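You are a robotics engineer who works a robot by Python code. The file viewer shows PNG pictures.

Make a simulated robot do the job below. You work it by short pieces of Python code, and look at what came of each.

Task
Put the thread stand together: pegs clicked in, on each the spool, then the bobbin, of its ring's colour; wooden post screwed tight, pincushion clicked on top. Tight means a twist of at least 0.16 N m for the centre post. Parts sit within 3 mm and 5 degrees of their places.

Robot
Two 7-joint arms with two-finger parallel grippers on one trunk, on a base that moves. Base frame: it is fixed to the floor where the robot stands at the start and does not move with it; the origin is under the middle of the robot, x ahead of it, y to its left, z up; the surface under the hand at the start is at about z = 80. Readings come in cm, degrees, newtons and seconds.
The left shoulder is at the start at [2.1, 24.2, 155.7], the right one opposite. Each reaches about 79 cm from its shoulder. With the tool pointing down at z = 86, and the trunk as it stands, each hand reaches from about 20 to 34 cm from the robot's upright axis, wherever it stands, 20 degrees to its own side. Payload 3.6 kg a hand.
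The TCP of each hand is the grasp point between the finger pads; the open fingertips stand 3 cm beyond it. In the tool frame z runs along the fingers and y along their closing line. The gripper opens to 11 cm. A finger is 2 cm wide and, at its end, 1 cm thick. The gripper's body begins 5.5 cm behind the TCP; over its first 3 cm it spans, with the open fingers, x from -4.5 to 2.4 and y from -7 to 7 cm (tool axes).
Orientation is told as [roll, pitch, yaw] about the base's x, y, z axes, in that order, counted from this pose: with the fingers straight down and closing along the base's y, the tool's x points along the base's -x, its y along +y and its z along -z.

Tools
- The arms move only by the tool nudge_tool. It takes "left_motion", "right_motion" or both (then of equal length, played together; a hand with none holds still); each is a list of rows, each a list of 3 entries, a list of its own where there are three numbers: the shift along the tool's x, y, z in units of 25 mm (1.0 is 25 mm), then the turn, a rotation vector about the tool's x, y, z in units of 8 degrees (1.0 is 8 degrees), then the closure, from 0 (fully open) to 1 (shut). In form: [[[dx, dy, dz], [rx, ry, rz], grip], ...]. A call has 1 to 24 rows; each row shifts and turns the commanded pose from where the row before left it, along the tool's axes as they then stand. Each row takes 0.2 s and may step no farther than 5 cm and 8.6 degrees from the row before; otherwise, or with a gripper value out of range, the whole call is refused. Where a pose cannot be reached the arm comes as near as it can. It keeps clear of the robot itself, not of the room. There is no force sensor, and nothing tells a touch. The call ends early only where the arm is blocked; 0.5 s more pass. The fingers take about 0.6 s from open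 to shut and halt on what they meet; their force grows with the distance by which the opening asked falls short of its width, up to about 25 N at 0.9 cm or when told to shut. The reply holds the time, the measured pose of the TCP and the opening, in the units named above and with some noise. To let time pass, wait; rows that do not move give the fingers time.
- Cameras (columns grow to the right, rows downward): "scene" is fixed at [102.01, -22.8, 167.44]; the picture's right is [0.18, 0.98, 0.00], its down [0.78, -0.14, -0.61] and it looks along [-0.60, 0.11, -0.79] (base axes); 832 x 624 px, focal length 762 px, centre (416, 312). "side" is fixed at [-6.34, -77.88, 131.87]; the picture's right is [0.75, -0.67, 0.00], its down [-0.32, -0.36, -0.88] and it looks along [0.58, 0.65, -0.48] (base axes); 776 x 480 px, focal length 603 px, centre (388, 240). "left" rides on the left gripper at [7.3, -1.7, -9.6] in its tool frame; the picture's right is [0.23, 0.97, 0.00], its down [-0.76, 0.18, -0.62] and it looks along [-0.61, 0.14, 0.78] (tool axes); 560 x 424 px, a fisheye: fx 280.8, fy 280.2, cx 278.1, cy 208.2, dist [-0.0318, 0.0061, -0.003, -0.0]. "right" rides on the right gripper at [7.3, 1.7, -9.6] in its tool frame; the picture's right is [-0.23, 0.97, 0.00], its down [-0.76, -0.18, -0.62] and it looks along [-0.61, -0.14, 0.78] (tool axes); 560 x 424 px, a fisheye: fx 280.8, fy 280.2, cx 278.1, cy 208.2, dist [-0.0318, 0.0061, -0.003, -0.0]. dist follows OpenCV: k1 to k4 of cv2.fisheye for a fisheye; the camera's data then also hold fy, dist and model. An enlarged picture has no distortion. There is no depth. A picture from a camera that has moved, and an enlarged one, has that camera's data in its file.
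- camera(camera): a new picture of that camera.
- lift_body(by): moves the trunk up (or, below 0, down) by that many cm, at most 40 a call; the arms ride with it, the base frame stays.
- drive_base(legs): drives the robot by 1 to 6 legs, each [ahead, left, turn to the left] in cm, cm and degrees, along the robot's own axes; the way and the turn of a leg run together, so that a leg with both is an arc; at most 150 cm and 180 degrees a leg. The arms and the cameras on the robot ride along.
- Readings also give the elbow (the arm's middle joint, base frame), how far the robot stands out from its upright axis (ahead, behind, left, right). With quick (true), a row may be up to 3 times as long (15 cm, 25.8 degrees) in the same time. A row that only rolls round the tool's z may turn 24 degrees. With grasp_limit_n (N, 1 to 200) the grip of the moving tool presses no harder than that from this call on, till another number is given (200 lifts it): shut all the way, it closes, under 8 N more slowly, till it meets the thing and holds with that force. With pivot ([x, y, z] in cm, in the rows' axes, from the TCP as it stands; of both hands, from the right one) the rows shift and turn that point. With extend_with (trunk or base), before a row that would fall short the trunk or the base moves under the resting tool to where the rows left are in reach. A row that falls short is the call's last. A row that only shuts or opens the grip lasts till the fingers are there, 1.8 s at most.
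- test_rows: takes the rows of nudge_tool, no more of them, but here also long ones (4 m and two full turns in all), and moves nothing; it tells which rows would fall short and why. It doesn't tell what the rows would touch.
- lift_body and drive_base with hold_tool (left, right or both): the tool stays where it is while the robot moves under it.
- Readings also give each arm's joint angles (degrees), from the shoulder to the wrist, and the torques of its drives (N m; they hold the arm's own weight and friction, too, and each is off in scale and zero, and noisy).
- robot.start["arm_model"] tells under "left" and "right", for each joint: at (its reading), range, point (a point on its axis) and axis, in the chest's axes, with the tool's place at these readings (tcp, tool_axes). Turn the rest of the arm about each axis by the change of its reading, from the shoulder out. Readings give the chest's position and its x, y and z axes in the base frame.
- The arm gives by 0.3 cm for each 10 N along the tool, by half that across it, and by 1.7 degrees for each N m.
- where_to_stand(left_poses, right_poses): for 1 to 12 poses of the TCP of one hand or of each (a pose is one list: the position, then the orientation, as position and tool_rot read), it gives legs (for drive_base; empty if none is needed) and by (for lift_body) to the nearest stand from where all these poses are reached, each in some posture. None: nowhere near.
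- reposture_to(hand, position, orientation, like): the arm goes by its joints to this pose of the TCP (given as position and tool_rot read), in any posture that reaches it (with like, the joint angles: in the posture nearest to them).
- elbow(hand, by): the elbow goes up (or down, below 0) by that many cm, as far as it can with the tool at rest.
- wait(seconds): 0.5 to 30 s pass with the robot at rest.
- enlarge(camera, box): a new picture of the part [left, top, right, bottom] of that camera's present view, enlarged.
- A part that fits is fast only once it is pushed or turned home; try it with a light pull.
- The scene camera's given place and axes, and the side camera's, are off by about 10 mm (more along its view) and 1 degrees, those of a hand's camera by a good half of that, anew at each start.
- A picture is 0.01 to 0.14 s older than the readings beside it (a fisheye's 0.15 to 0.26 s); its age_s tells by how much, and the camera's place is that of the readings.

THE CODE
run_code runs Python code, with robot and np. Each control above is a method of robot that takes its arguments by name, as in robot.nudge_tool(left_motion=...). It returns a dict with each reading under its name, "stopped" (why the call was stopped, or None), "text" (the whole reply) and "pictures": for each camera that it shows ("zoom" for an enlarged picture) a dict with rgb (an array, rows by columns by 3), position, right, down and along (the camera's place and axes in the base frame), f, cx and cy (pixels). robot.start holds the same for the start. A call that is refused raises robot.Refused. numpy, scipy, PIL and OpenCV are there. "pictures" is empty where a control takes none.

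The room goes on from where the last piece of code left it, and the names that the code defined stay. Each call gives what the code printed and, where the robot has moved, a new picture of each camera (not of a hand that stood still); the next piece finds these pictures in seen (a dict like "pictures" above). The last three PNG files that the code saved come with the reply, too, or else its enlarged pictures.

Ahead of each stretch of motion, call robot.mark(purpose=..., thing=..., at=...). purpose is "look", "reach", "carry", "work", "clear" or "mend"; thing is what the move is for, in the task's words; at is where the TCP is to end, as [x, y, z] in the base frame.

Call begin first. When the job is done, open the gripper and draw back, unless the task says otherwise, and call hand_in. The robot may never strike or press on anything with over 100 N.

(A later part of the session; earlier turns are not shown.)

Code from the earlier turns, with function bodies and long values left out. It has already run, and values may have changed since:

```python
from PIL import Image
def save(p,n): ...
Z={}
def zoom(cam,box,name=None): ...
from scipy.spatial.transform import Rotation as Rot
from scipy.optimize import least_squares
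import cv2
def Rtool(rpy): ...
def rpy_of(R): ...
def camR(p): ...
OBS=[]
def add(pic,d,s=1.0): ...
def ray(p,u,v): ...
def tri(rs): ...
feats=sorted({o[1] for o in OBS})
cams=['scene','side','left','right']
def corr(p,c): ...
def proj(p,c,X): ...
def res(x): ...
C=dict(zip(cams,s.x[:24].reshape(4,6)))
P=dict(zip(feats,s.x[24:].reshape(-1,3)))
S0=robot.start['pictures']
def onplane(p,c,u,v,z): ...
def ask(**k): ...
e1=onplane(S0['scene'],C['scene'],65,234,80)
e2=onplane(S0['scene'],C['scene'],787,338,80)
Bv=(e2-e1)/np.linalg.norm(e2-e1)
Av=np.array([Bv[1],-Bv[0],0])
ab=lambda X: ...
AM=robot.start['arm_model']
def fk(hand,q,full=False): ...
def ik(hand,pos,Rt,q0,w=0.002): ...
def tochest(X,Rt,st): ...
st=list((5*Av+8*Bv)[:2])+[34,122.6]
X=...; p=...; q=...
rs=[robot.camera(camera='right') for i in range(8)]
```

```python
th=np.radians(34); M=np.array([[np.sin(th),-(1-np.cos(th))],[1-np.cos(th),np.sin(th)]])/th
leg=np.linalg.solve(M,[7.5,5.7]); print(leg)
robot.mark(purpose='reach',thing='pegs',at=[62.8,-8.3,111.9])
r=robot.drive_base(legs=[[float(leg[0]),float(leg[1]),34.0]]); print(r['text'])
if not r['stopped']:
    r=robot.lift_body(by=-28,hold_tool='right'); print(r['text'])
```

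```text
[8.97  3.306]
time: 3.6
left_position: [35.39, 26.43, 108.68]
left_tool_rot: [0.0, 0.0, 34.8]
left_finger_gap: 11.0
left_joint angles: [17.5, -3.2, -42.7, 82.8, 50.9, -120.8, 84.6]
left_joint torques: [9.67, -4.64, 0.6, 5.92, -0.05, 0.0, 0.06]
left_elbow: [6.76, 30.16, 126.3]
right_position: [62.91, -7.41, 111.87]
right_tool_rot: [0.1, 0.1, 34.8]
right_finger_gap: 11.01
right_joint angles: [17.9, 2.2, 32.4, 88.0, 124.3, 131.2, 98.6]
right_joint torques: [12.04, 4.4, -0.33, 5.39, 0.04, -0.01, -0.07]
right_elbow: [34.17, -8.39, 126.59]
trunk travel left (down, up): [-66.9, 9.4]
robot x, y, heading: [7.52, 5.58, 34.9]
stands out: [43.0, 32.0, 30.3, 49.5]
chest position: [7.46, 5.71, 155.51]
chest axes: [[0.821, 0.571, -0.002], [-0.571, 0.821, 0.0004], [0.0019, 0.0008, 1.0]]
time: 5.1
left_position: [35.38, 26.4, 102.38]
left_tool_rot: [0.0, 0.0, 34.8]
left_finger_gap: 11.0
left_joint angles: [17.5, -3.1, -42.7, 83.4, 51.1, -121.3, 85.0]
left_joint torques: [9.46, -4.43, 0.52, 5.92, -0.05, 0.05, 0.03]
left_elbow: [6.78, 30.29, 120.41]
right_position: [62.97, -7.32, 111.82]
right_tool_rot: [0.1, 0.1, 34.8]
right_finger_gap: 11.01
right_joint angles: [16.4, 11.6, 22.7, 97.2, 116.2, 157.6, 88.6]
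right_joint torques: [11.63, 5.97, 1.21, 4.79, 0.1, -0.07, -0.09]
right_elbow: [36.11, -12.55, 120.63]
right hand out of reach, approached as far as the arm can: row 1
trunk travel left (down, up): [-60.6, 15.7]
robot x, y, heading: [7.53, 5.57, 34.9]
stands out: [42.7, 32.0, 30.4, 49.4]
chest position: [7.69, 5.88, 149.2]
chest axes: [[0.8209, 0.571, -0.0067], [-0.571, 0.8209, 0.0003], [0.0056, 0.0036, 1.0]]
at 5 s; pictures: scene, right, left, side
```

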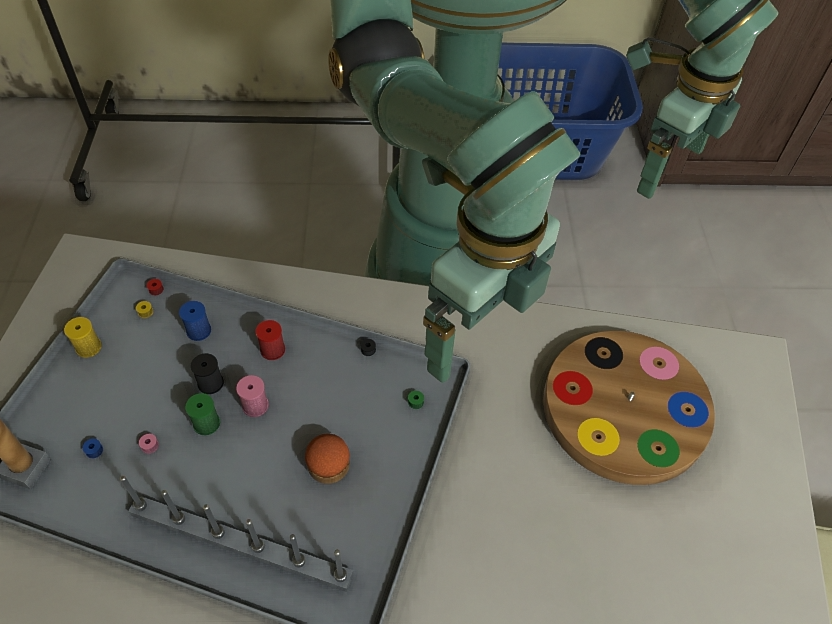

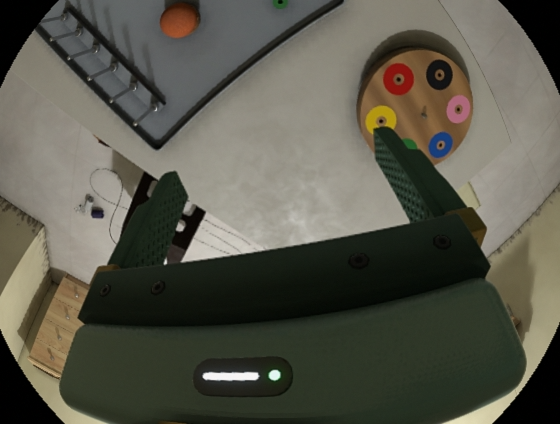

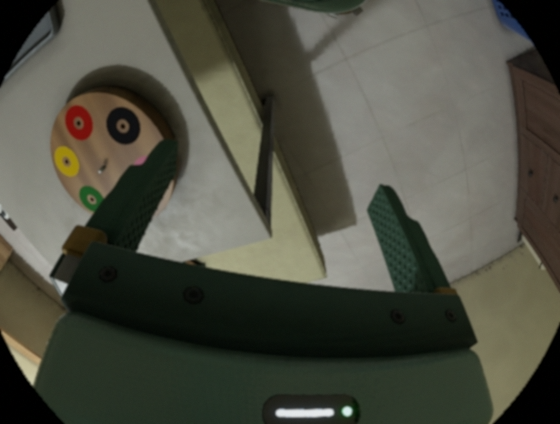

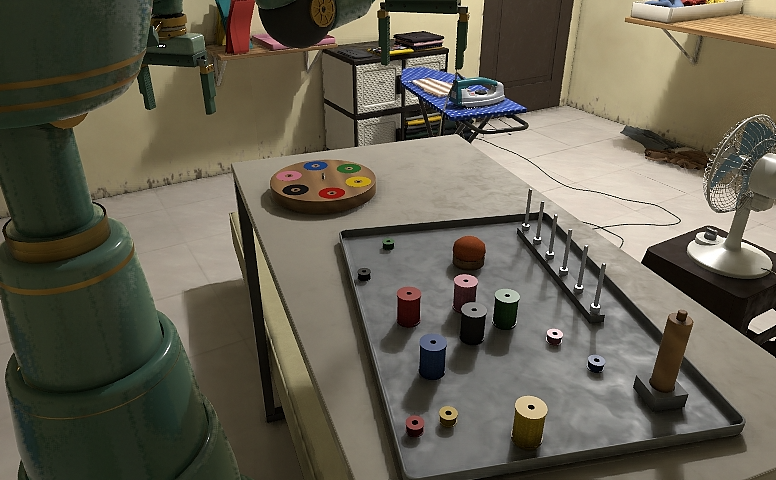

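```python
from scipy.ndimage import map_coordinates, gaussian_filter
from PIL import ImageDraw
NAT={}; POSE=[0]
def refresh(cs=('right',)):
    for c in cs: NAT[c]=robot.camera(camera=c)['pictures'][c]
def projnat(cam,X):
    p=NAT[cam]; o,R=corr(p,C[cam]); q=(np.asarray(X,float)-o)@R
    if p.get('model')=='fisheye':
        r=np.hypot(q[0],q[1]); t=np.arctan2(r,q[2]); k=p['dist']; td=t*(1+k[0]*t**2+k[1]*t**4+k[2]*t**6+k[3]*t**8)
        return np.array([p['f']*td*q[0]/r+p['cx'],p['fy']*td*q[1]/r+p['cy']]),np.linalg.norm(q)
    return np.array([p['f']*q[0]/q[2]+p['cx'],p['f']*q[1]/q[2]+p['cy']]),np.linalg.norm(q)
def look(cam,X,rad,name=None):
    uv,d=projnat(cam,X); p=NAT[cam]; H,W=p['rgb'].shape[:2]
    h=max(rad/d*p['f'],(W/12 if cam in('left','right') else H/12))
    w=h if cam in('left','right') else h*W/H
    l=np.clip(uv[0]-w,0,W-2*w); t=np.clip(uv[1]-h,0,H-2*h)
    z=robot.enlarge(camera=cam,box=[int(l),int(t),int(l+2*w),int(t+2*h)])['pictures']['zoom']
    z['cam']=cam; z['pose']=POSE[0]
    if name: Z[name]=z
    return z
def samp(img,uv): return np.stack([map_coordinates(img[...,c],[uv[...,1],uv[...,0]],order=1,mode='nearest') for c in range(3)],-1)
PX=0.5  # pixel centre convention: array index = u - PX
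def fitcirc(z,X0,rad,search,n=90,fixr=False,amask=None,iters=2,minG=0):
    img=z.get('_f')
    if img is None: img=z['_f']=gaussian_filter(z['rgb'].astype(float),(0.8,0.8,0))
    c=C[z['cam']]; X=np.array(X0,float); r=rad; H,W=img.shape[:2]
    for it in range(iters):
        a=np.linspace(0,2*np.pi,n,endpoint=False)
        if amask is not None: a=a[amask(a)]
        s=np.linspace(-search,search,61); D=np.stack([np.cos(a),np.sin(a),0*a],-1)
        uv=proj(z,c,X+D[:,None,:]*(r+s)[None,:,None])-PX
        v=samp(img,uv); g=np.linalg.norm(v[:,2:]-v[:,:-2],axis=-1); i=g[:,1:-1].argmax(1)+1; j=np.arange(len(a))
        e=[]
        for jj in j:
            gi=g[jj]; m=gi[i[jj]]; lo=hi=i[jj]
            while lo>0 and gi[lo-1]>.5*m: lo-=1
            while hi<len(gi)-1 and gi[hi+1]>.5*m: hi+=1
            ww=gi[lo:hi+1]-.5*m+1e-9; e.append((ww@s[1:-1][lo:hi+1])/ww.sum())
        e=np.array(e); ok=(uv[:,30,0]>2)&(uv[:,30,0]<W-3)&(uv[:,30,1]>2)&(uv[:,30,1]<H-3)
        pts=(X+D*(r+e)[:,None])[ok]
        best=None; rng=np.random.default_rng(0); tol=max(0.012,search*0.08)
        for t in range(150):
            S=pts[rng.choice(len(pts),3,replace=False),:2]
            try: cc=np.linalg.solve(2*(S[1:]-S[0]),(S[1:]**2).sum(1)-(S[0]**2).sum())
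            except: continue
            rr=np.linalg.norm(S[0]-cc)
            if abs(rr-rad)>max(.06*rad,.04): continue
            sc=np.exp(-((np.linalg.norm(pts[:,:2]-cc,axis=1)-rr)/tol)**2).sum()
            if best is None or sc>best[0]: best=(sc,cc,rr)
        if best is None: return None
        f=lambda x:np.linalg.norm(pts[:,:2]-x[:2],axis=1)-(rad if fixr else x[2])
        so=least_squares(f,[*best[1],best[2]],loss='cauchy',f_scale=tol/2); X[:2]=so.x[:2]; r=rad if fixr else so.x[2]
        inl=np.abs(f(so.x))<tol; search=max(search*0.5,0.06)
    return dict(X=X,r=r,frac=inl.sum()/n,uv=proj(z,c,X),pts=proj(z,c,pts[inl]))
def draw(z,pts=(),cross=(),col=(0,255,255)):
    im=Image.fromarray(z['rgb'] if isinstance(z,dict) else z); d=ImageDraw.Draw(im)
    for u,v in pts: d.point((u-PX+.5,v-PX+.5),fill=(255,255,0))
    for u,v in cross: d.line((u-5,v,u+5,v),fill=col); d.line((u,v-5,u,v+5),fill=col)
    return np.array(im)
def sheet(ims,name,cols=3,h=None):
    if h: ims=[cv2.resize(i,(int(i.shape[1]*h/i.shape[0]),h),interpolation=cv2.INTER_AREA) for i in ims]
    H=max(i.shape[0] for i in ims);W=max(i.shape[1] for i in ims); rows=-(-len(ims)//cols)
    o=np.zeros((H*rows,W*min(cols,len(ims)),3),np.uint8)
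    for n,i in enumerate(ims): o[n//cols*H:n//cols*H+i.shape[0],n%cols*W:n%cols*W+i.shape[1]]=i
    Image.fromarray(o).save(name)
for k,v in Z.items():
    v['cam']={'s':'scene','d':'side','l':'left','r':'right'}[k[0]]; v['pose']=0
POSE[0]=1
refresh(['right','left','scene','side'])
COL=['pink','blue','black','green','red','yellow']
look('right',P['screw'],11,'r1_base'); look('left',P['screw'],11,'l1_base'); look('right',P['p4']-[0,0,3],14,'r1_pegs')
ims=[]
for n in ['s_base','d_base','l_base','r1_base','l1_base']:
    pts=[];cr=[]
    for c in COL:
        f=fitcirc(Z[n],P['h_'+c],2.25,0.5)
        if f: print(n,c,f['X'],round(f['r'],3),round(f['frac'],2)); pts+=list(f['pts']);cr.append(f['uv'])
        else: print(n,c,None)
    ims.append(draw(Z[n],pts,cr))
ims.append(draw(Z['r1_pegs'],[],[proj(Z['r1_pegs'],C['right'],P['p%d'%i]) for i in range(1,7)]))
sheet(ims,'a.png',3)
```

```text
s_base pink [54.405 22.089 82.61 ] 2.593 0.98
s_base blue None
s_base black [51.515 15.296 82.604] 2.586 1.0
s_base green [66.194 17.073 82.615] 2.587 1.0
s_base red [55.962  9.398 82.608] 2.588 1.0
s_base yellow [63.296 10.298 82.614] 2.593 1.0
d_base pink [54.429 22.111 82.61 ] 2.586 0.94
d_base blue [61.744 22.972 82.607] 2.609 0.88
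d_base black [51.518 15.287 82.604] 2.601 0.89
d_base green [66.176 17.058 82.615] 2.612 0.79
d_base red [55.959  9.38  82.608] 2.608 0.84
d_base yellow [63.322 10.308 82.614] 2.584 0.97
l_base pink [54.482 22.159 82.61 ] 2.586 0.57
l_base blue None
l_base black [51.542 15.334 82.604] 2.578 1.0
l_base green [66.259 17.127 82.615] 2.589 1.0
l_base red None
l_base yellow [63.338 10.317 82.614] 2.575 1.0
r1_base pink [54.455 22.22  82.61 ] 2.588 1.0
r1_base blue [61.78  23.118 82.607] 2.588 1.0
r1_base black None
r1_base green [65.996 17.198 82.615] 2.386 0.23
r1_base red None
r1_base yellow [63.312 10.429 82.614] 2.592 0.76
l1_base pink [54.038 22.147 82.61 ] 2.31 0.27
l1_base blue [61.762 23.522 82.607] 2.231 0.19
l1_base black [51.188 15.661 82.604] 2.55 1.0
l1_base green [65.86  17.395 82.615] 2.531 0.51
l1_base red None
l1_base yellow None
at 5 s; pictures: none, as the robot has not moved
```

```python
OB=[]  # dict(z-pose data, cam, pose, key, xy(normalised), sig)
def addobs(z,key,uv,sig_px=0.5,floor=0.0002):
    OB.append(dict(o=np.array(z['position']),R=camR(z),cam=z['cam'],pose=z['pose'],key=key,xy=np.array([(uv[0]-z['cx'])/z['f'],(uv[1]-z['cy'])/z['f']]),sig=np.hypot(sig_px/z['f'],floor)))
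def bundle(verbose=True,extra=None):
    keys=sorted({o['key'] for o in OB}); poses=sorted({(o['cam'],o['pose']) for o in OB if o['cam'] in('left','right')})
    ki=np.array([keys.index(o['key']) for o in OB]); ci=np.array([cams.index(o['cam']) for o in OB])
    pi=np.array([poses.index((o['cam'],o['pose'])) if o['cam'] in('left','right') else len(poses) for o in OB])
    O=np.array([o['o'] for o in OB]);RR=np.array([o['R'] for o in OB]);XY=np.array([o['xy'] for o in OB]);SG=np.array([o['sig'] for o in OB])
    nk=len(keys);npz=len(poses)
    groups=[[i for i,k in enumerate(keys) if k.startswith(pre) and k!='post'] for pre in ['h_','s_','b_','p']]
    sp=np.array([[.6,.6,1.0,.7,.7,.7]]*2+[[.33,.33,.5,.35,.35,.35]]*2)
    Pprev=np.array([P[k] for k in keys])
    def rs(x):
        Cc=x[:24].reshape(4,6); Pp=x[24:24+3*nk].reshape(-1,3); N=np.vstack([x[24+3*nk:].reshape(-1,6),np.zeros(6)])
        c=Cc[ci]+N[pi]; q=np.einsum('nij,ni->nj',RR,Pp[ki]-O)-c[:,:3]; q=Rot.from_rotvec(np.radians(c[:,3:])).inv().apply(q)
        e=(q[:,:2]/q[:,2:]-XY)/(SG*(1+(XY**2).sum(1))**.5)[:,None]
        r=[e.ravel(),(Cc/sp).ravel(),(N[:-1]/[.025,.025,.025,.05,.05,.05]).ravel(),((Pp-Pprev)/3).ravel()]
        for g in groups:
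            if g: r.append((Pp[g,2]-Pp[g,2].mean())/0.01)
        return np.concatenate(r)
    x0=np.concatenate([np.array([C[c] for c in cams]).ravel(),Pprev.ravel(),np.zeros(6*npz)])
    s=least_squares(rs,x0,loss='soft_l1',f_scale=2)
    for i,c in enumerate(cams): C[c]=s.x[6*i:6*i+6]
    for i,k in enumerate(keys): P[k]=s.x[24+3*i:27+3*i]
    e=rs(s.x)[:2*len(OB)].reshape(-1,2); cov=np.linalg.inv(s.jac.T@s.jac); sd=np.sqrt(np.diag(cov))
    if verbose:
        print('n',len(OB),'rms',np.sqrt((e**2).mean()).round(2),'cost',round(s.cost,1))
        for i,c in enumerate(cams): print(c,C[c],sd[6*i:6*i+6])
        for o,ee in zip(OB,e):
            if np.abs(ee).max()>3: print('  outlier',o['cam'],o['pose'],o['key'],ee)
    return dict(zip(keys,sd[24:24+3*nk].reshape(-1,3))),dict(zip(poses,s.x[24+3*nk:].reshape(-1,6)))
ims=[]
for n in ['s_base','d_base','l_base','r1_base','l1_base']:
    pts=[];cr=[]
    for c in COL:
        f=fitcirc(Z[n],P['h_'+c],2.59,0.6 if n=='l1_base' else .3,iters=3)
        if f and f['frac']>.5: print(n,c,f['X'],round(f['r'],3),round(f['frac'],2)); pts+=list(f['pts']);cr.append(f['uv']); addobs(Z[n],'h_'+c,f['uv'],0.3 if f['frac']>.85 else 1)
    ims.append(draw(Z[n],pts,cr))
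ims.append(draw(Z['r1_pegs'],[],[proj(Z['r1_pegs'],C['right'],P['p%d'%i]) for i in range(1,7)]))
sheet(ims,'a.png',3)
ims=[];FS=[]
for n in ['s_spools','s_spools2','d_spools','r_spools']:
    pts=[];cr=[]
    for k in [a+c for a in('s_','b_') for c in COL]:
        uv=proj(Z[n],C[Z[n]['cam']],P[k]); H,W=Z[n]['rgb'].shape[:2]
        if not(20<uv[0]<W-20 and 20<uv[1]<H-20): continue
        f=fitcirc(Z[n],P[k],1.6 if k[0]=='s' else 1.03,0.2)
        if f: print(n,k,f['X'],round(f['r'],3),round(f['frac'],2)); pts+=list(f['pts']);cr.append(f['uv']); FS.append((n,k,f))
    ims.append(draw(Z[n],pts,cr))
sheet(ims,'b.png',2)
```

```text
s_base pink [54.404 22.089 82.61 ] 2.592 0.92
s_base blue [61.746 22.972 82.607] 2.588 0.99
s_base black [51.515 15.296 82.604] 2.586 0.99
s_base green [66.193 17.073 82.615] 2.587 0.97
s_base red [55.963  9.397 82.608] 2.588 0.99
s_base yellow [63.295 10.297 82.614] 2.592 0.94
d_base pink [54.431 22.114 82.61 ] 2.587 0.82
d_base blue [61.745 22.972 82.607] 2.607 0.67
d_base black [51.517 15.288 82.604] 2.599 0.68
d_base green [66.176 17.057 82.615] 2.608 0.62
d_base red [55.957  9.38  82.608] 2.607 0.66
d_base yellow [63.325 10.311 82.614] 2.585 0.79
l_base pink [54.482 22.162 82.61 ] 2.589 0.66
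l_base blue [61.819 23.044 82.607] 2.585 1.0
l_base black [51.541 15.334 82.604] 2.578 1.0
l_base green [66.259 17.126 82.615] 2.589 0.99
l_base red [55.98   9.424 82.608] 2.577 1.0
l_base yellow [63.337 10.317 82.614] 2.575 1.0
r1_base pink [54.455 22.22  82.61 ] 2.588 0.97
r1_base blue [61.781 23.117 82.607] 2.588 1.0
r1_base black [51.552 15.412 82.604] 2.582 0.99
r1_base red [55.977  9.519 82.608] 2.584 1.0
r1_base yellow [63.312 10.428 82.614] 2.591 0.79
l1_base black [51.188 15.66  82.604] 2.55 1.0
l1_base green [65.829 17.43  82.615] 2.571 0.64
l1_base red [55.593  9.795 82.608] 2.557 1.0
l1_base yellow [62.933 10.654 82.614] 2.577 0.84
s_spools s_pink [ 49.602 -31.232  84.806] 1.7 0.71
s_spools s_blue [ 36.296 -37.953  84.808] 1.694 0.73
s_spools s_black [ 45.179 -36.717  84.809] 1.692 0.64
s_spools s_green [ 51.093 -37.49   84.805] 1.697 0.66
s_spools s_red [ 41.335 -28.246  84.809] 1.692 0.71
s_spools s_yellow [ 36.379 -52.604  84.809] 1.699 0.76
s_spools b_pink [ 52.985 -44.474  81.419] 1.058 0.73
s_spools b_blue [ 52.382 -51.15   81.423] 1.057 0.66
s_spools b_red [ 27.912 -43.691  81.424] 1.071 0.54
s_spools b_yellow [ 31.737 -45.125  81.424] 1.062 0.62
s_spools2 s_pink [ 49.598 -31.233  84.806] 1.698 0.82
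s_spools2 s_red [ 41.333 -28.243  84.809] 1.694 0.77
s_spools2 b_black [ 43.709 -15.483  81.419] 1.059 0.44
s_spools2 b_green [ 52.963 -10.709  81.422] 1.049 0.91
d_spools s_pink [ 49.604 -31.262  84.806] 1.695 0.64
d_spools s_blue [ 36.32  -37.958  84.808] 1.693 0.69
d_spools s_black [ 45.174 -36.738  84.809] 1.698 0.66
d_spools s_green [ 51.092 -37.519  84.805] 1.698 0.5
d_spools s_red [ 41.33  -28.269  84.809] 1.69 0.64
d_spools s_yellow [ 36.424 -52.591  84.809] 1.695 0.88
d_spools b_pink [ 52.973 -44.508  81.419] 1.051 0.58
d_spools b_blue [ 52.37  -51.184  81.423] 1.049 0.58
d_spools b_black [ 43.671 -15.523  81.419] 1.041 0.44
d_spools b_green [ 52.927 -10.752  81.422] 1.038 0.59
d_spools b_red [ 27.914 -43.684  81.424] 1.047 0.82
d_spools b_yellow [ 31.751 -45.131  81.424] 1.05 0.83
r_spools s_pink [ 49.634 -31.187  84.806] 1.704 0.66
r_spools s_blue [ 36.326 -37.916  84.808] 1.699 0.84
r_spools s_black [ 45.205 -36.681  84.809] 1.7 0.8
r_spools s_green [ 51.139 -37.454  84.805] 1.7 0.84
r_spools s_red [ 41.337 -28.2    84.809] 1.693 0.9
r_spools s_yellow [ 36.434 -52.581  84.809] 1.706 0.82
r_spools b_pink [ 53.059 -44.469  81.419] 1.05 0.86
r_spools b_blue [ 52.468 -51.17   81.423] 1.048 0.84
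r_spools b_red [ 27.936 -43.638  81.424] 1.05 0.59
r_spools b_yellow [ 31.769 -45.087  81.424] 1.059 0.79
at 5 s; pictures: b.png
```

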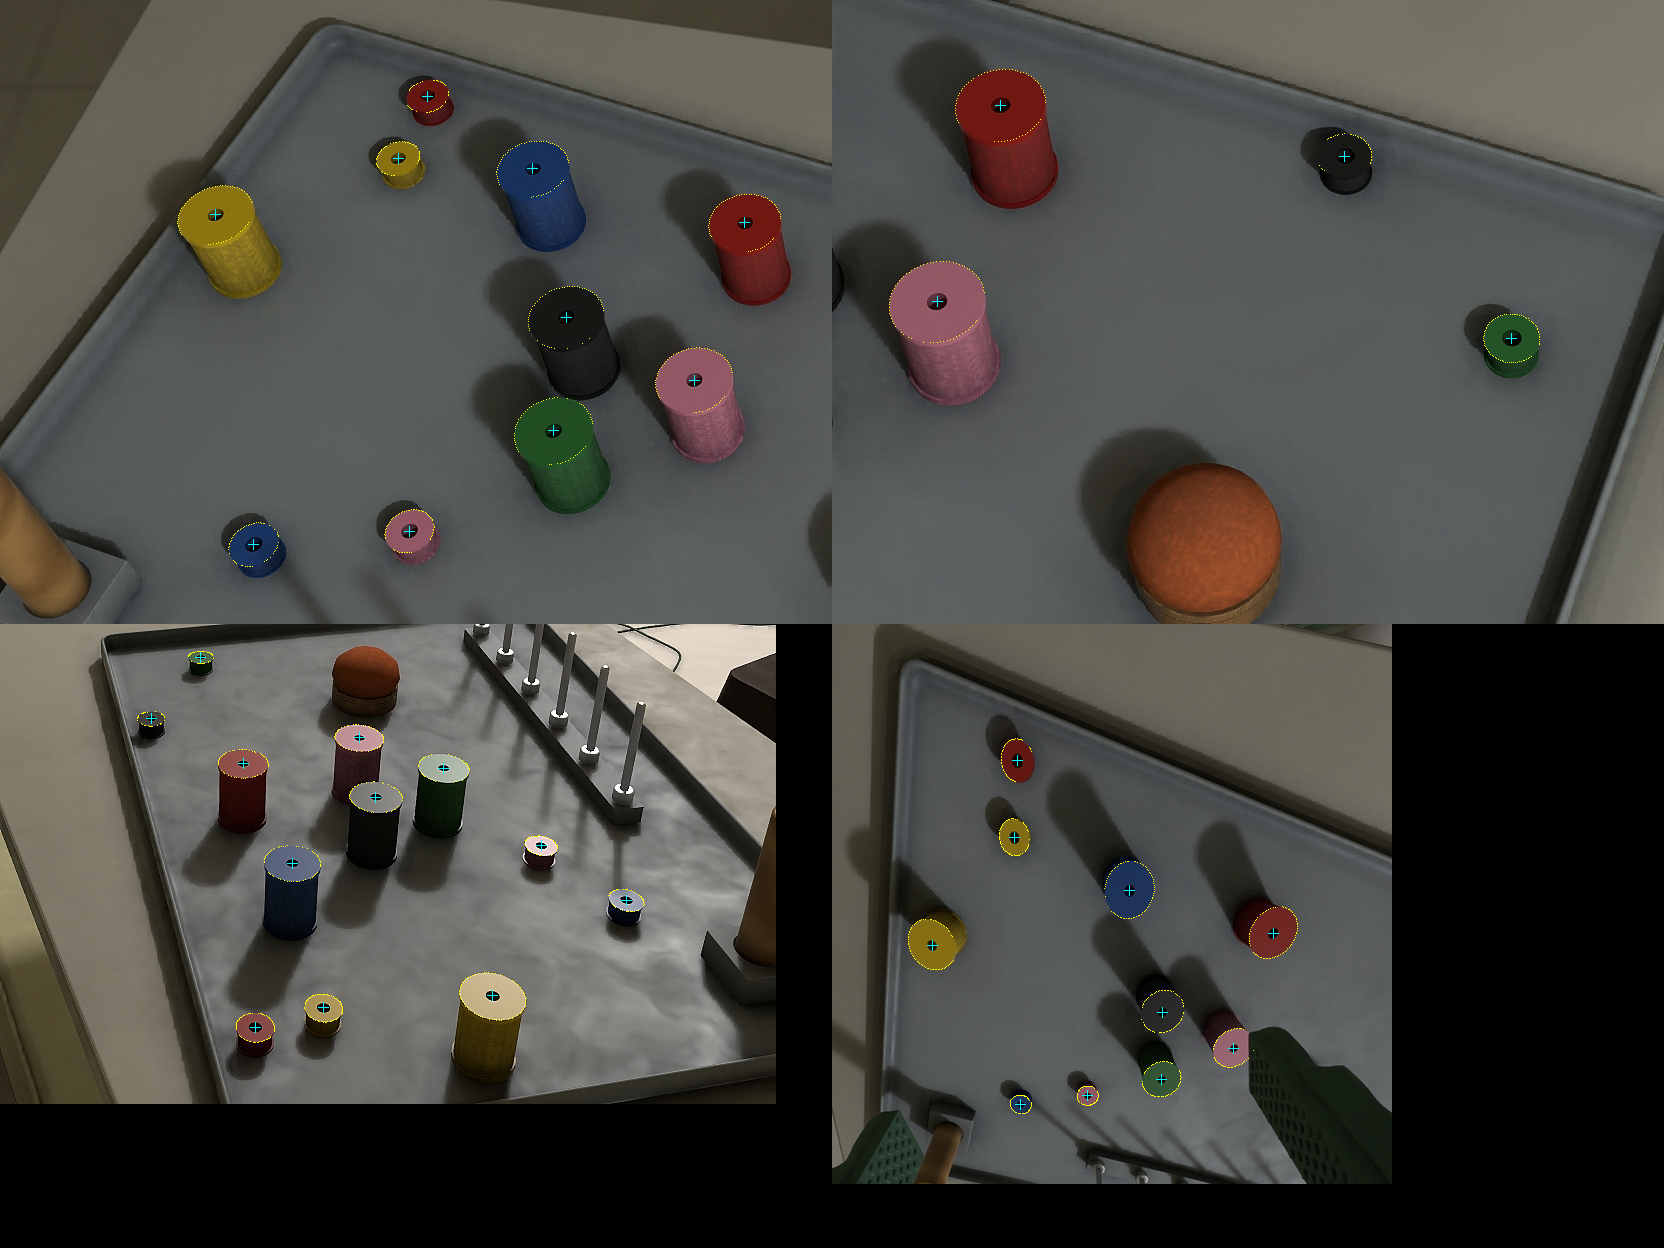

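```python
for n,k,f in FS:
    if f['frac']>.5 or k=='b_black': addobs(Z[n],k,f['uv'],0.3 if f['frac']>.65 else 0.7)
for pic,k,u,v,s in OBS:
    if k[0]=='p' or k=='screw': addobs(Z[pic],k,(u+.3,v+.3),1.2*s)
look('right',P['b_green'],3,'r1_bg'); f=fitcirc(Z['r1_bg'],P['b_green'],1.05,.3); print(f['X'],f['r'],f['frac']); addobs(Z['r1_bg'],'b_green',f['uv'])
sd,NP=bundle()
for k in feats: print(k,P[k],sd[k])
print(NP)
a=look('side',P['p6']-[0,0,4],5,'d_p6'); b=look('scene',P['p6']-[0,0,4],5,'s_p6'); c=look('right',P['p6']-[0,0,4],5,'r_p6'); d=look('side',[59.5,-21,82],4,'d_pin')
def ladder(z,X,zs): return draw(z,[],[proj(z,C[z['cam']],[X[0],X[1],h]) for h in zs])
sheet([ladder(x,P['p6'],[P['p6'][2],83,82,81]) for x in(a,b,c)]+[d['rgb']],'a.png',2)
```

```text
[ 52.997 -10.556  81.422] 1.0418704100475202 0.4888888888888889
n 82 rms 0.22 cost 13.7
scene [-0.559  0.171  0.371 -0.507  2.046 -0.145] [0.314 0.311 0.412 0.121 0.118 0.127]
side [ 0.087  0.602 -0.284 -0.235 -0.39  -0.269] [0.287 0.266 0.322 0.075 0.144 0.114]
left [ 0.089 -0.176 -0.225  0.632  0.186 -0.411] [0.146 0.198 0.226 0.146 0.161 0.145]
right [ 0.041  0.287 -0.351  0.101  0.274  0.268] [0.199 0.228 0.245 0.152 0.155 0.145]
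b_black [ 43.561 -15.442  81.228] [0.19  0.167 0.285]
b_blue [ 52.292 -51.187  81.229] [0.259 0.264 0.285]
b_green [ 52.841 -10.652  81.229] [0.208 0.175 0.285]
b_pink [ 52.89  -44.496  81.229] [0.249 0.246 0.285]
b_red [ 27.769 -43.699  81.229] [0.195 0.215 0.285]
b_yellow [ 31.611 -45.144  81.229] [0.203 0.222 0.285]
h_black [51.358 15.426 82.422] [0.197 0.16  0.286]
h_blue [61.611 23.147 82.424] [0.232 0.192 0.286]
h_green [66.071 17.224 82.424] [0.245 0.197 0.286]
h_pink [54.262 22.253 82.427] [0.209 0.175 0.286]
h_red [55.822  9.494 82.426] [0.21  0.168 0.286]
h_yellow [63.181 10.402 82.427] [0.234 0.187 0.286]
p1 [ 61.329 -45.156  89.05 ] [0.276 0.262 0.275]
p2 [ 63.855 -40.799  89.049] [0.276 0.255 0.275]
p3 [ 66.36  -36.451  89.05 ] [0.278 0.25  0.275]
p4 [ 68.857 -32.136  89.05 ] [0.28  0.246 0.275]
p5 [ 71.342 -27.831  89.05 ] [0.283 0.242 0.275]
p6 [ 73.82  -23.498  89.05 ] [0.286 0.24  0.275]
post [ 53.321 -59.068  92.498] [0.308 0.289 0.29 ]
s_black [ 45.059 -36.727  84.634] [0.217 0.213 0.279]
s_blue [ 36.176 -37.965  84.635] [0.198 0.205 0.279]
s_green [ 50.99  -37.498  84.635] [0.233 0.224 0.279]
s_pink [ 49.49  -31.229  84.635] [0.22  0.206 0.279]
s_red [ 41.2   -28.234  84.634] [0.195 0.186 0.279]
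s_yellow [ 36.287 -52.633  84.637] [0.226 0.248 0.279]
screw [58.702 16.301 83.78 ] [0.223 0.183 0.287]
{('left', 0): array([ 0.012, -0.005,  0.003,  0.014,  0.032,  0.001]), ('left', 1): array([-0.012,  0.004, -0.004, -0.004, -0.028, -0.008]), ('right', 0): array([-0.008,  0.001,  0.006, -0.006, -0.026, -0.004]), ('right', 1): array([ 0.008,  0.001, -0.007,  0.008,  0.032,  0.009])}
at 5 s; pictures: a.png
```

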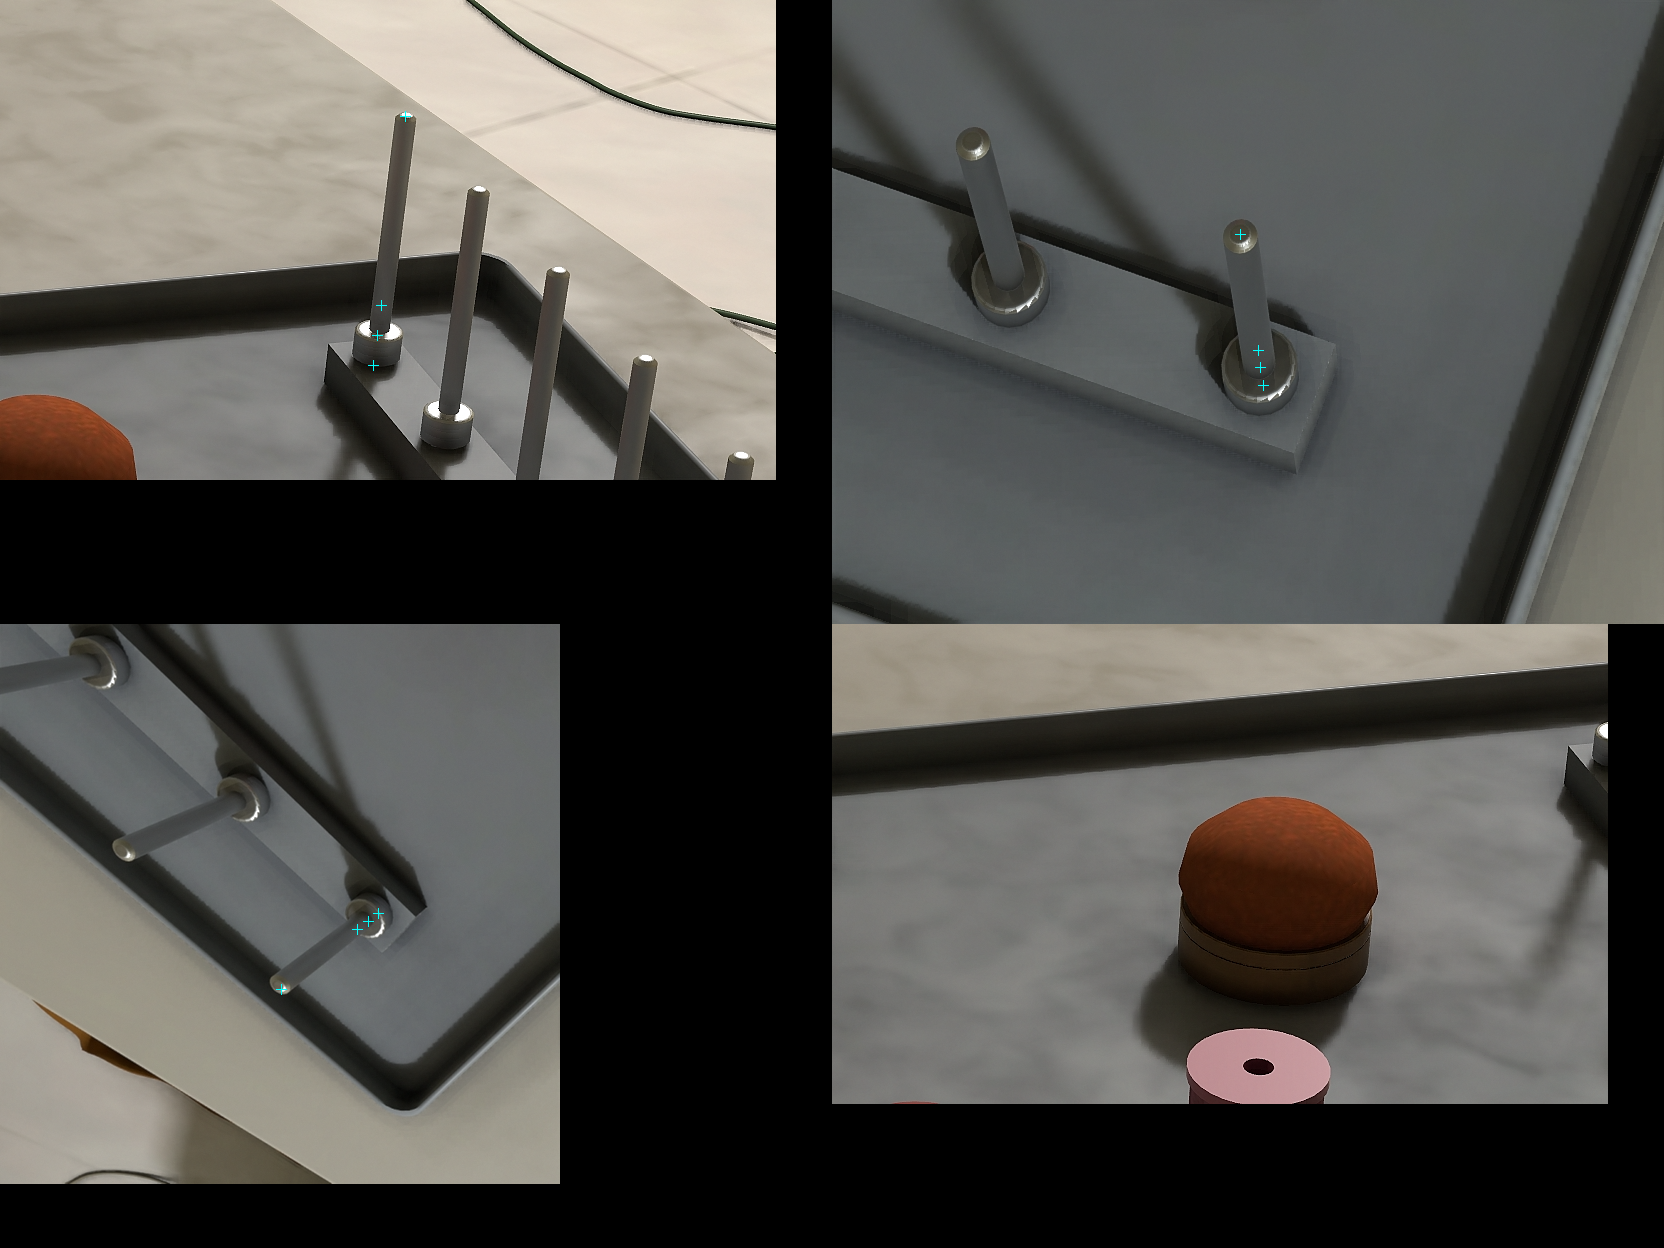

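```python
CMD={}; LAST={}
def sync(r,hand='right'):
    CMD[hand]=[np.array(r[hand+'_position'],float),Rtool(r[hand+'_tool_rot']),CMD[hand][2] if hand in CMD else 11.0]
def note(r):
    LAST.update(r); POSE[0]+=1
    for k,v in r['pictures'].items(): NAT[k]=v
def rep(r,hand='right'):
    p=np.array(r[hand+'_position']); print('t',r['time'],'pos',p,'rot',r[hand+'_tool_rot'],'gap',r[hand+'_finger_gap'],'| meas-cmd',p-CMD[hand][0],'| q',r[hand+'_joint angles'],'elb',r[hand+'_elbow'],'chest',r['chest position'][2],'stopped',r['stopped'])
    for l in r['text'].split('\n'):
        if 'reach' in l or 'block' in l or 'short' in l: print('  !!',l)
def torows(poses,hand='right'):
    p,R,w=CMD[hand]; rows=[]
    for p2,R2,w2 in poses:
        rows.append([list(map(float,R.T@(p2-p)/2.5)),list(map(float,np.degrees(Rot.from_matrix(R.T@R2).as_rotvec())/8)),float(np.clip(1-w2/11,0,1))]); p,R=p2,R2
    return rows
def plan(wps,hand='right',vmax=23,acc=45,rc=4,vend=1.5):
    # wps: (pos, yaw or R or None, width or None)
    p,R,w=CMD[hand]; Ps=[p];Rs=[R];Ws=[w]
    for a in wps:
        Ps.append(np.array(a[0],float)); y=a[1] if len(a)>1 else None
        Rs.append(Rs[-1] if y is None else (Rtool([0,0,y]) if np.isscalar(y) else y)); Ws.append(a[2] if len(a)>2 and a[2] is not None else Ws[-1])
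    n=len(Ps); pts=[Ps[0]];us=[0.]
    for i in range(1,n):
        d0=np.linalg.norm(Ps[i]-Ps[i-1])+1e-9
        if i<n-1:
            d1=np.linalg.norm(Ps[i+1]-Ps[i])+1e-9; k=min(rc if np.isscalar(rc) else rc[i-1],d0*(.5 if i>1 else .95),d1*(.5 if i<n-2 else .95))
            A=Ps[i]+(Ps[i-1]-Ps[i])*k/d0; B=Ps[i]+(Ps[i+1]-Ps[i])*k/d1; ua=i-k/d0; ub=i+k/d1
        else: A=Ps[i];ua=i
        p0,u0=pts[-1],us[-1]
        for t in np.linspace(0,1,41)[1:]: pts.append(p0+(A-p0)*t); us.append(u0+(ua-u0)*t)
        if i<n-1:
            for t in np.linspace(0,1,21)[1:]: pts.append((1-t)**2*A+2*t*(1-t)*Ps[i]+t*t*B); us.append((1-t)**2*ua+2*t*(1-t)*i+t*t*ub)
    pts=np.array(pts);us=np.array(us)
    rv=[Rot.from_matrix(Rs[i].T@Rs[i+1]).as_rotvec() for i in range(n-1)]
    def Rat(u): i=min(int(u),n-2); return Rs[i]@Rot.from_rotvec(rv[i]*(u-i)).as_matrix()
    ang=np.interp(us,range(n),np.concatenate([[0],np.cumsum([np.degrees(np.linalg.norm(x)) for x in rv])]))
    ds=np.maximum(np.maximum(np.linalg.norm(np.diff(pts,axis=0),axis=1),np.diff(ang)*23/40),1e-7); s=np.concatenate([[0],np.cumsum(ds)]); sm=(s[1:]+s[:-1])/2
    v=np.minimum(vmax,np.minimum(np.sqrt(9+2*acc*sm),np.sqrt(vend**2+1.4*acc*(s[-1]-sm)))); T=np.concatenate([[0],np.cumsum(ds/v)])
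    m=max(1,int(np.ceil(T[-1]/.2))); out=[]
    for t in np.linspace(0,T[-1],m+1)[1:]:
        u=np.interp(t,T,us); out.append((np.array([np.interp(t,T,pts[:,j]) for j in range(3)]),Rat(u),float(np.interp(u,range(n),Ws))))
    return out
def run(poses,hand='right',quiet=False,**kw):
    for i in range(0,len(poses),24):
        ch=poses[i:i+24]; r=robot.nudge_tool(**{hand+'_motion':torows(ch,hand)},**kw); CMD[hand]=list(ch[-1]); note(r)
        bad=r['stopped'] or 'out of reach' in r['text']
        if not quiet or bad: rep(r,hand)
        if bad: print(r['text']); sync(r,hand); raise RuntimeError('stopped')
    return r
def test(poses,hand='right'):
    r=robot.test_rows(**{hand+'_motion':torows(poses[:24],hand)}); print(len(poses),'rows:',r['text'][:600]); return r
robot.mark(purpose='reach',thing='peg',at=[73.8,-23.5,93.3])
r=robot.lift_body(by=-18.5); sync(r); sync(r,'left'); note(r); rep(r); print(r['left_position'])
ps=plan([([*P['p6'][:2],93.3],10,2.6)]); t=test(ps); print(t.keys())
```

```text
t 7.9 pos [62.83 -7.35 93.51] rot [0.1, 0.0, 34.8] gap 11.01 | meas-cmd [0. 0. 0.] | q [33.3, -11.6, 50.2, 101.7, 91.5, 143.6, 67.1] elb [36.53, 1.2, 104.83] chest 130.71 stopped None
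[35.34, 26.25, 83.84]
7 rows: every row is in reach
dict_keys(['stopped', 'text', 'every row is in reach', 'pictures'])
at 8 s; pictures: scene, right, left, side
```

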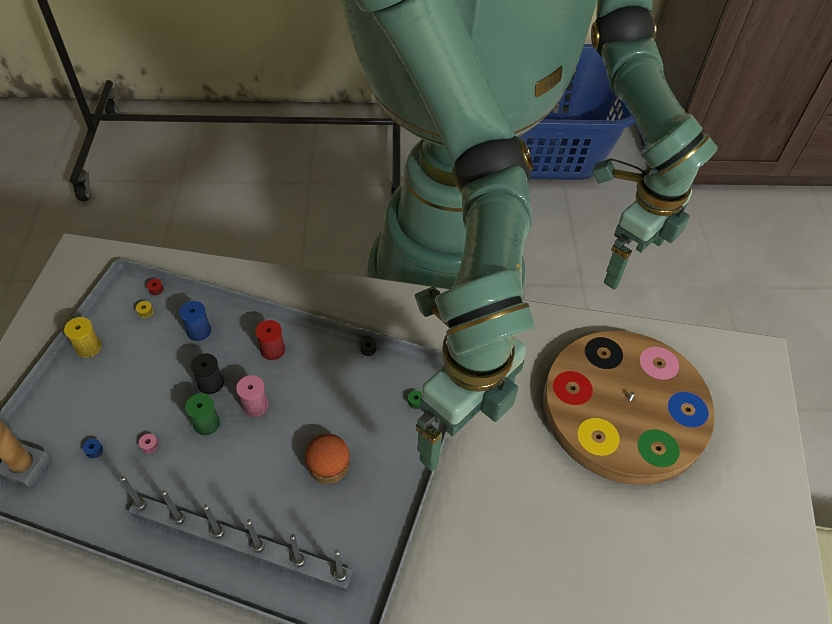

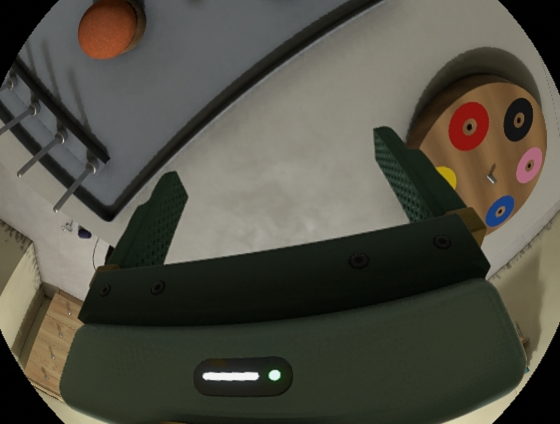

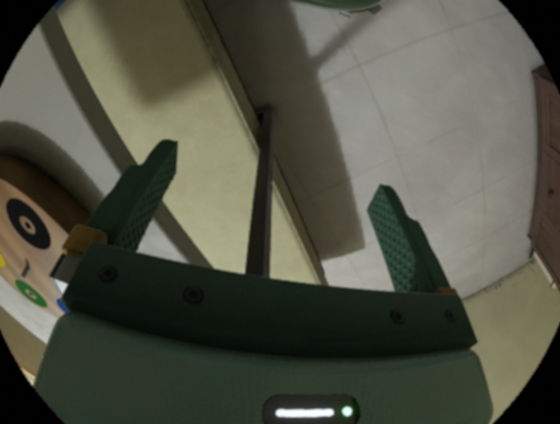

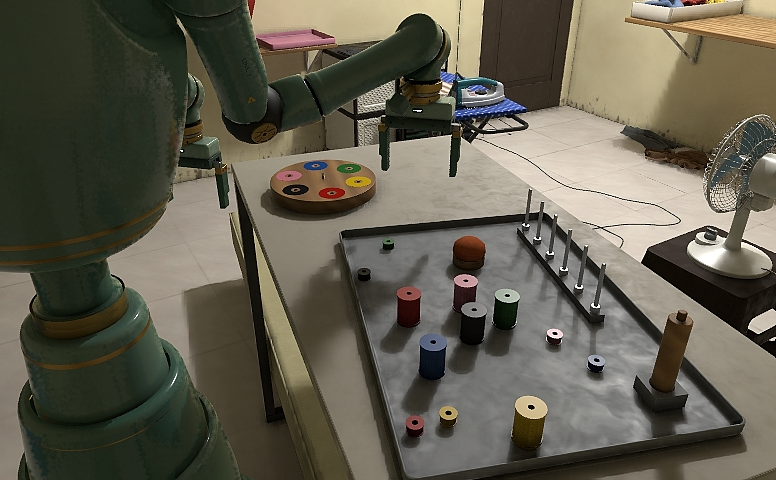

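```python
RAD={'h':2.59,'s':1.7,'b':1.05}
GONE=set()
def calib(keys,cam='right',search=.25,minfrac=.6,verbose=True):
    ims=[]
    for k in keys:
        if k in GONE: continue
        uv,d=projnat(cam,P[k]); H,W=NAT[cam]['rgb'].shape[:2]
        if not(15<uv[0]<W-15 and 8<uv[1]<H-15): continue
        z=look(cam,P[k],RAD[k[0]]*1.4)
        try: f=fitcirc(z,P[k],RAD[k[0]],search,iters=3)
        except Exception as e: f=None
        if f and f['frac']>minfrac:
            addobs(z,k,f['uv'],.4 if f['frac']>.75 else 1)
            if verbose: print(k,(f['X']-P[k])[:2],round(f['r'],3),round(f['frac'],2))
            ims.append(draw(z,f['pts'],[f['uv']]))
    return ims
ims=calib(['h_'+c for c in COL]); 
a=robot.enlarge(camera='right',box=[110,150,210,250])['pictures']['zoom']; b=robot.enlarge(camera='right',box=[350,110,450,210])['pictures']['zoom']
FING=[(a,dict(LAST)),(b,dict(LAST))]
def t2w(x,r=None,hand='right'):
    r=r or LAST; return np.array(r[hand+'_position'])+np.asarray(x)@Rtool(r[hand+'_tool_rot']).T
def w2t(X,r=None,hand='right'):
    r=r or LAST; return (np.asarray(X)-np.array(r[hand+'_position']))@Rtool(r[hand+'_tool_rot'])
sd,NP=bundle()
sheet([draw(z,[],proj(z,C['right'],t2w([[x,sg*5.5,h] for x in(-1,0,1) for h in (3,2,0)]))) for z,sg in((a,-1),(b,1))],'a.png',2)
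r=run(ps)
```

```text
n 82 rms 0.22 cost 13.6
scene [-0.56   0.189  0.393 -0.508  2.047 -0.145] [0.314 0.311 0.412 0.121 0.118 0.127]
side [ 0.088  0.631 -0.271 -0.236 -0.39  -0.268] [0.286 0.266 0.321 0.075 0.144 0.114]
left [ 0.089 -0.194 -0.198  0.634  0.187 -0.41 ] [0.147 0.199 0.225 0.146 0.16  0.145]
right [ 0.04   0.268 -0.324  0.103  0.274  0.268] [0.199 0.227 0.244 0.152 0.155 0.145]
t 10.0 pos [ 73.76 -23.48  93.12] rot [-0.3, -0.1, 9.9] gap 2.58 | meas-cmd [-0.06   0.018 -0.18 ] | q [44.0, 18.4, 61.0, 65.2, 109.2, 124.0, 97.6] elb [47.83, -10.3, 109.75] chest 130.79 stopped None
at 10 s; pictures: scene, right, side, a.png
```

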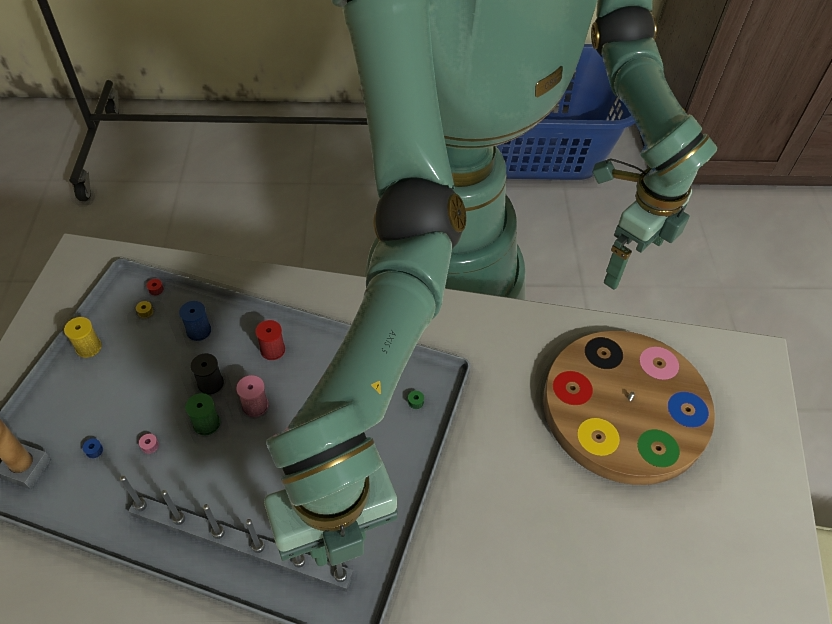

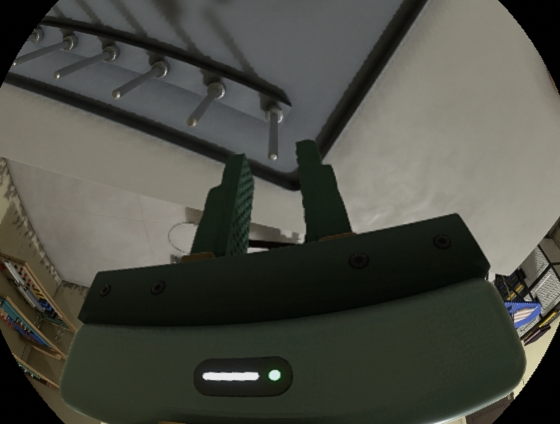

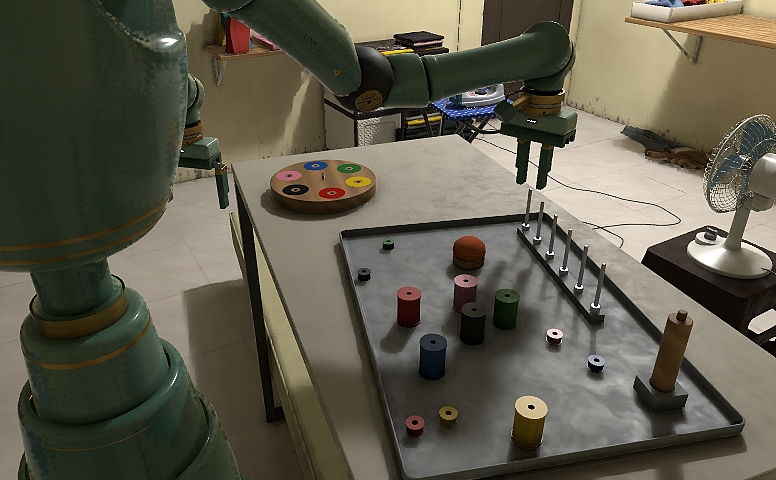

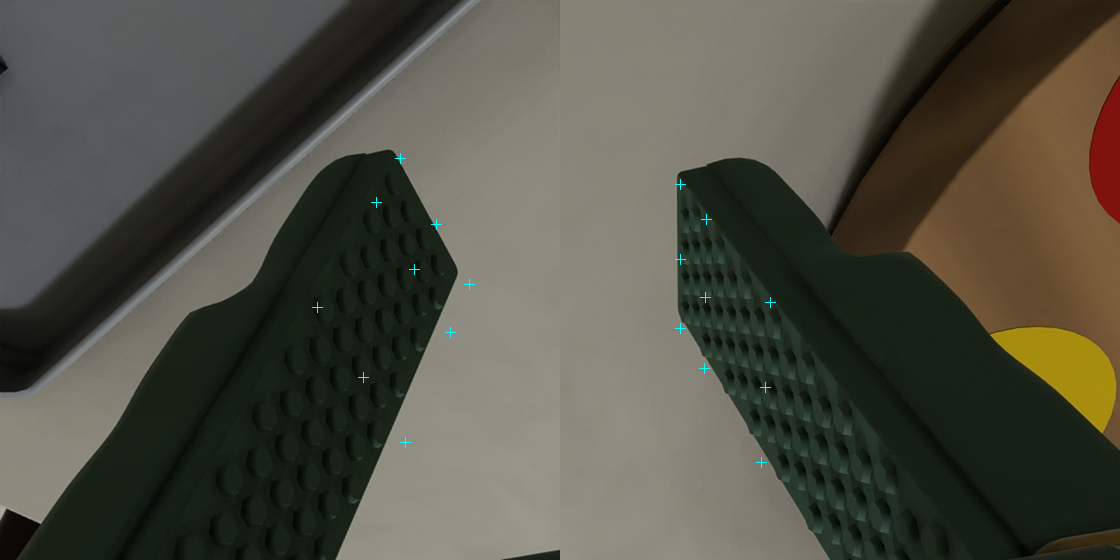

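```python
refresh(['right','side','scene'])
ims=[]
for k in ['p6','p5','p4','p3']:
    z=look('right',P[k],1.0,'r3_'+k); ims.append(draw(z,[],[proj(z,C['right'],P[k])])); print(k,proj(z,C['right'],P[k]),z['f'])
z=look('right',P['p6']-[0,0,6.9],1.0,'r3_c6'); ims.append(ladder(z,P['p6'],[82.15,81.35]))
z=look('side',P['p6']+[0,0,1],3,'d3'); ims.append(draw(z,[],proj(z,C['side'],np.vstack([P['p6'],t2w([[x,sg*1.29,3] for x in(-1,1) for sg in(-1,1)])]))))
sheet([i[:, :560] if i.shape[1]<=560 else i[:,108:668] for i in ims],'a.png',3)
```

```text
p6 [282.451 294.843] 1578.8
p5 [317.114 318.533] 1307.1
p4 [350.093 339.301] 816.9
p3 [311.336 453.626] 319.1
at 10 s; pictures: a.png
```

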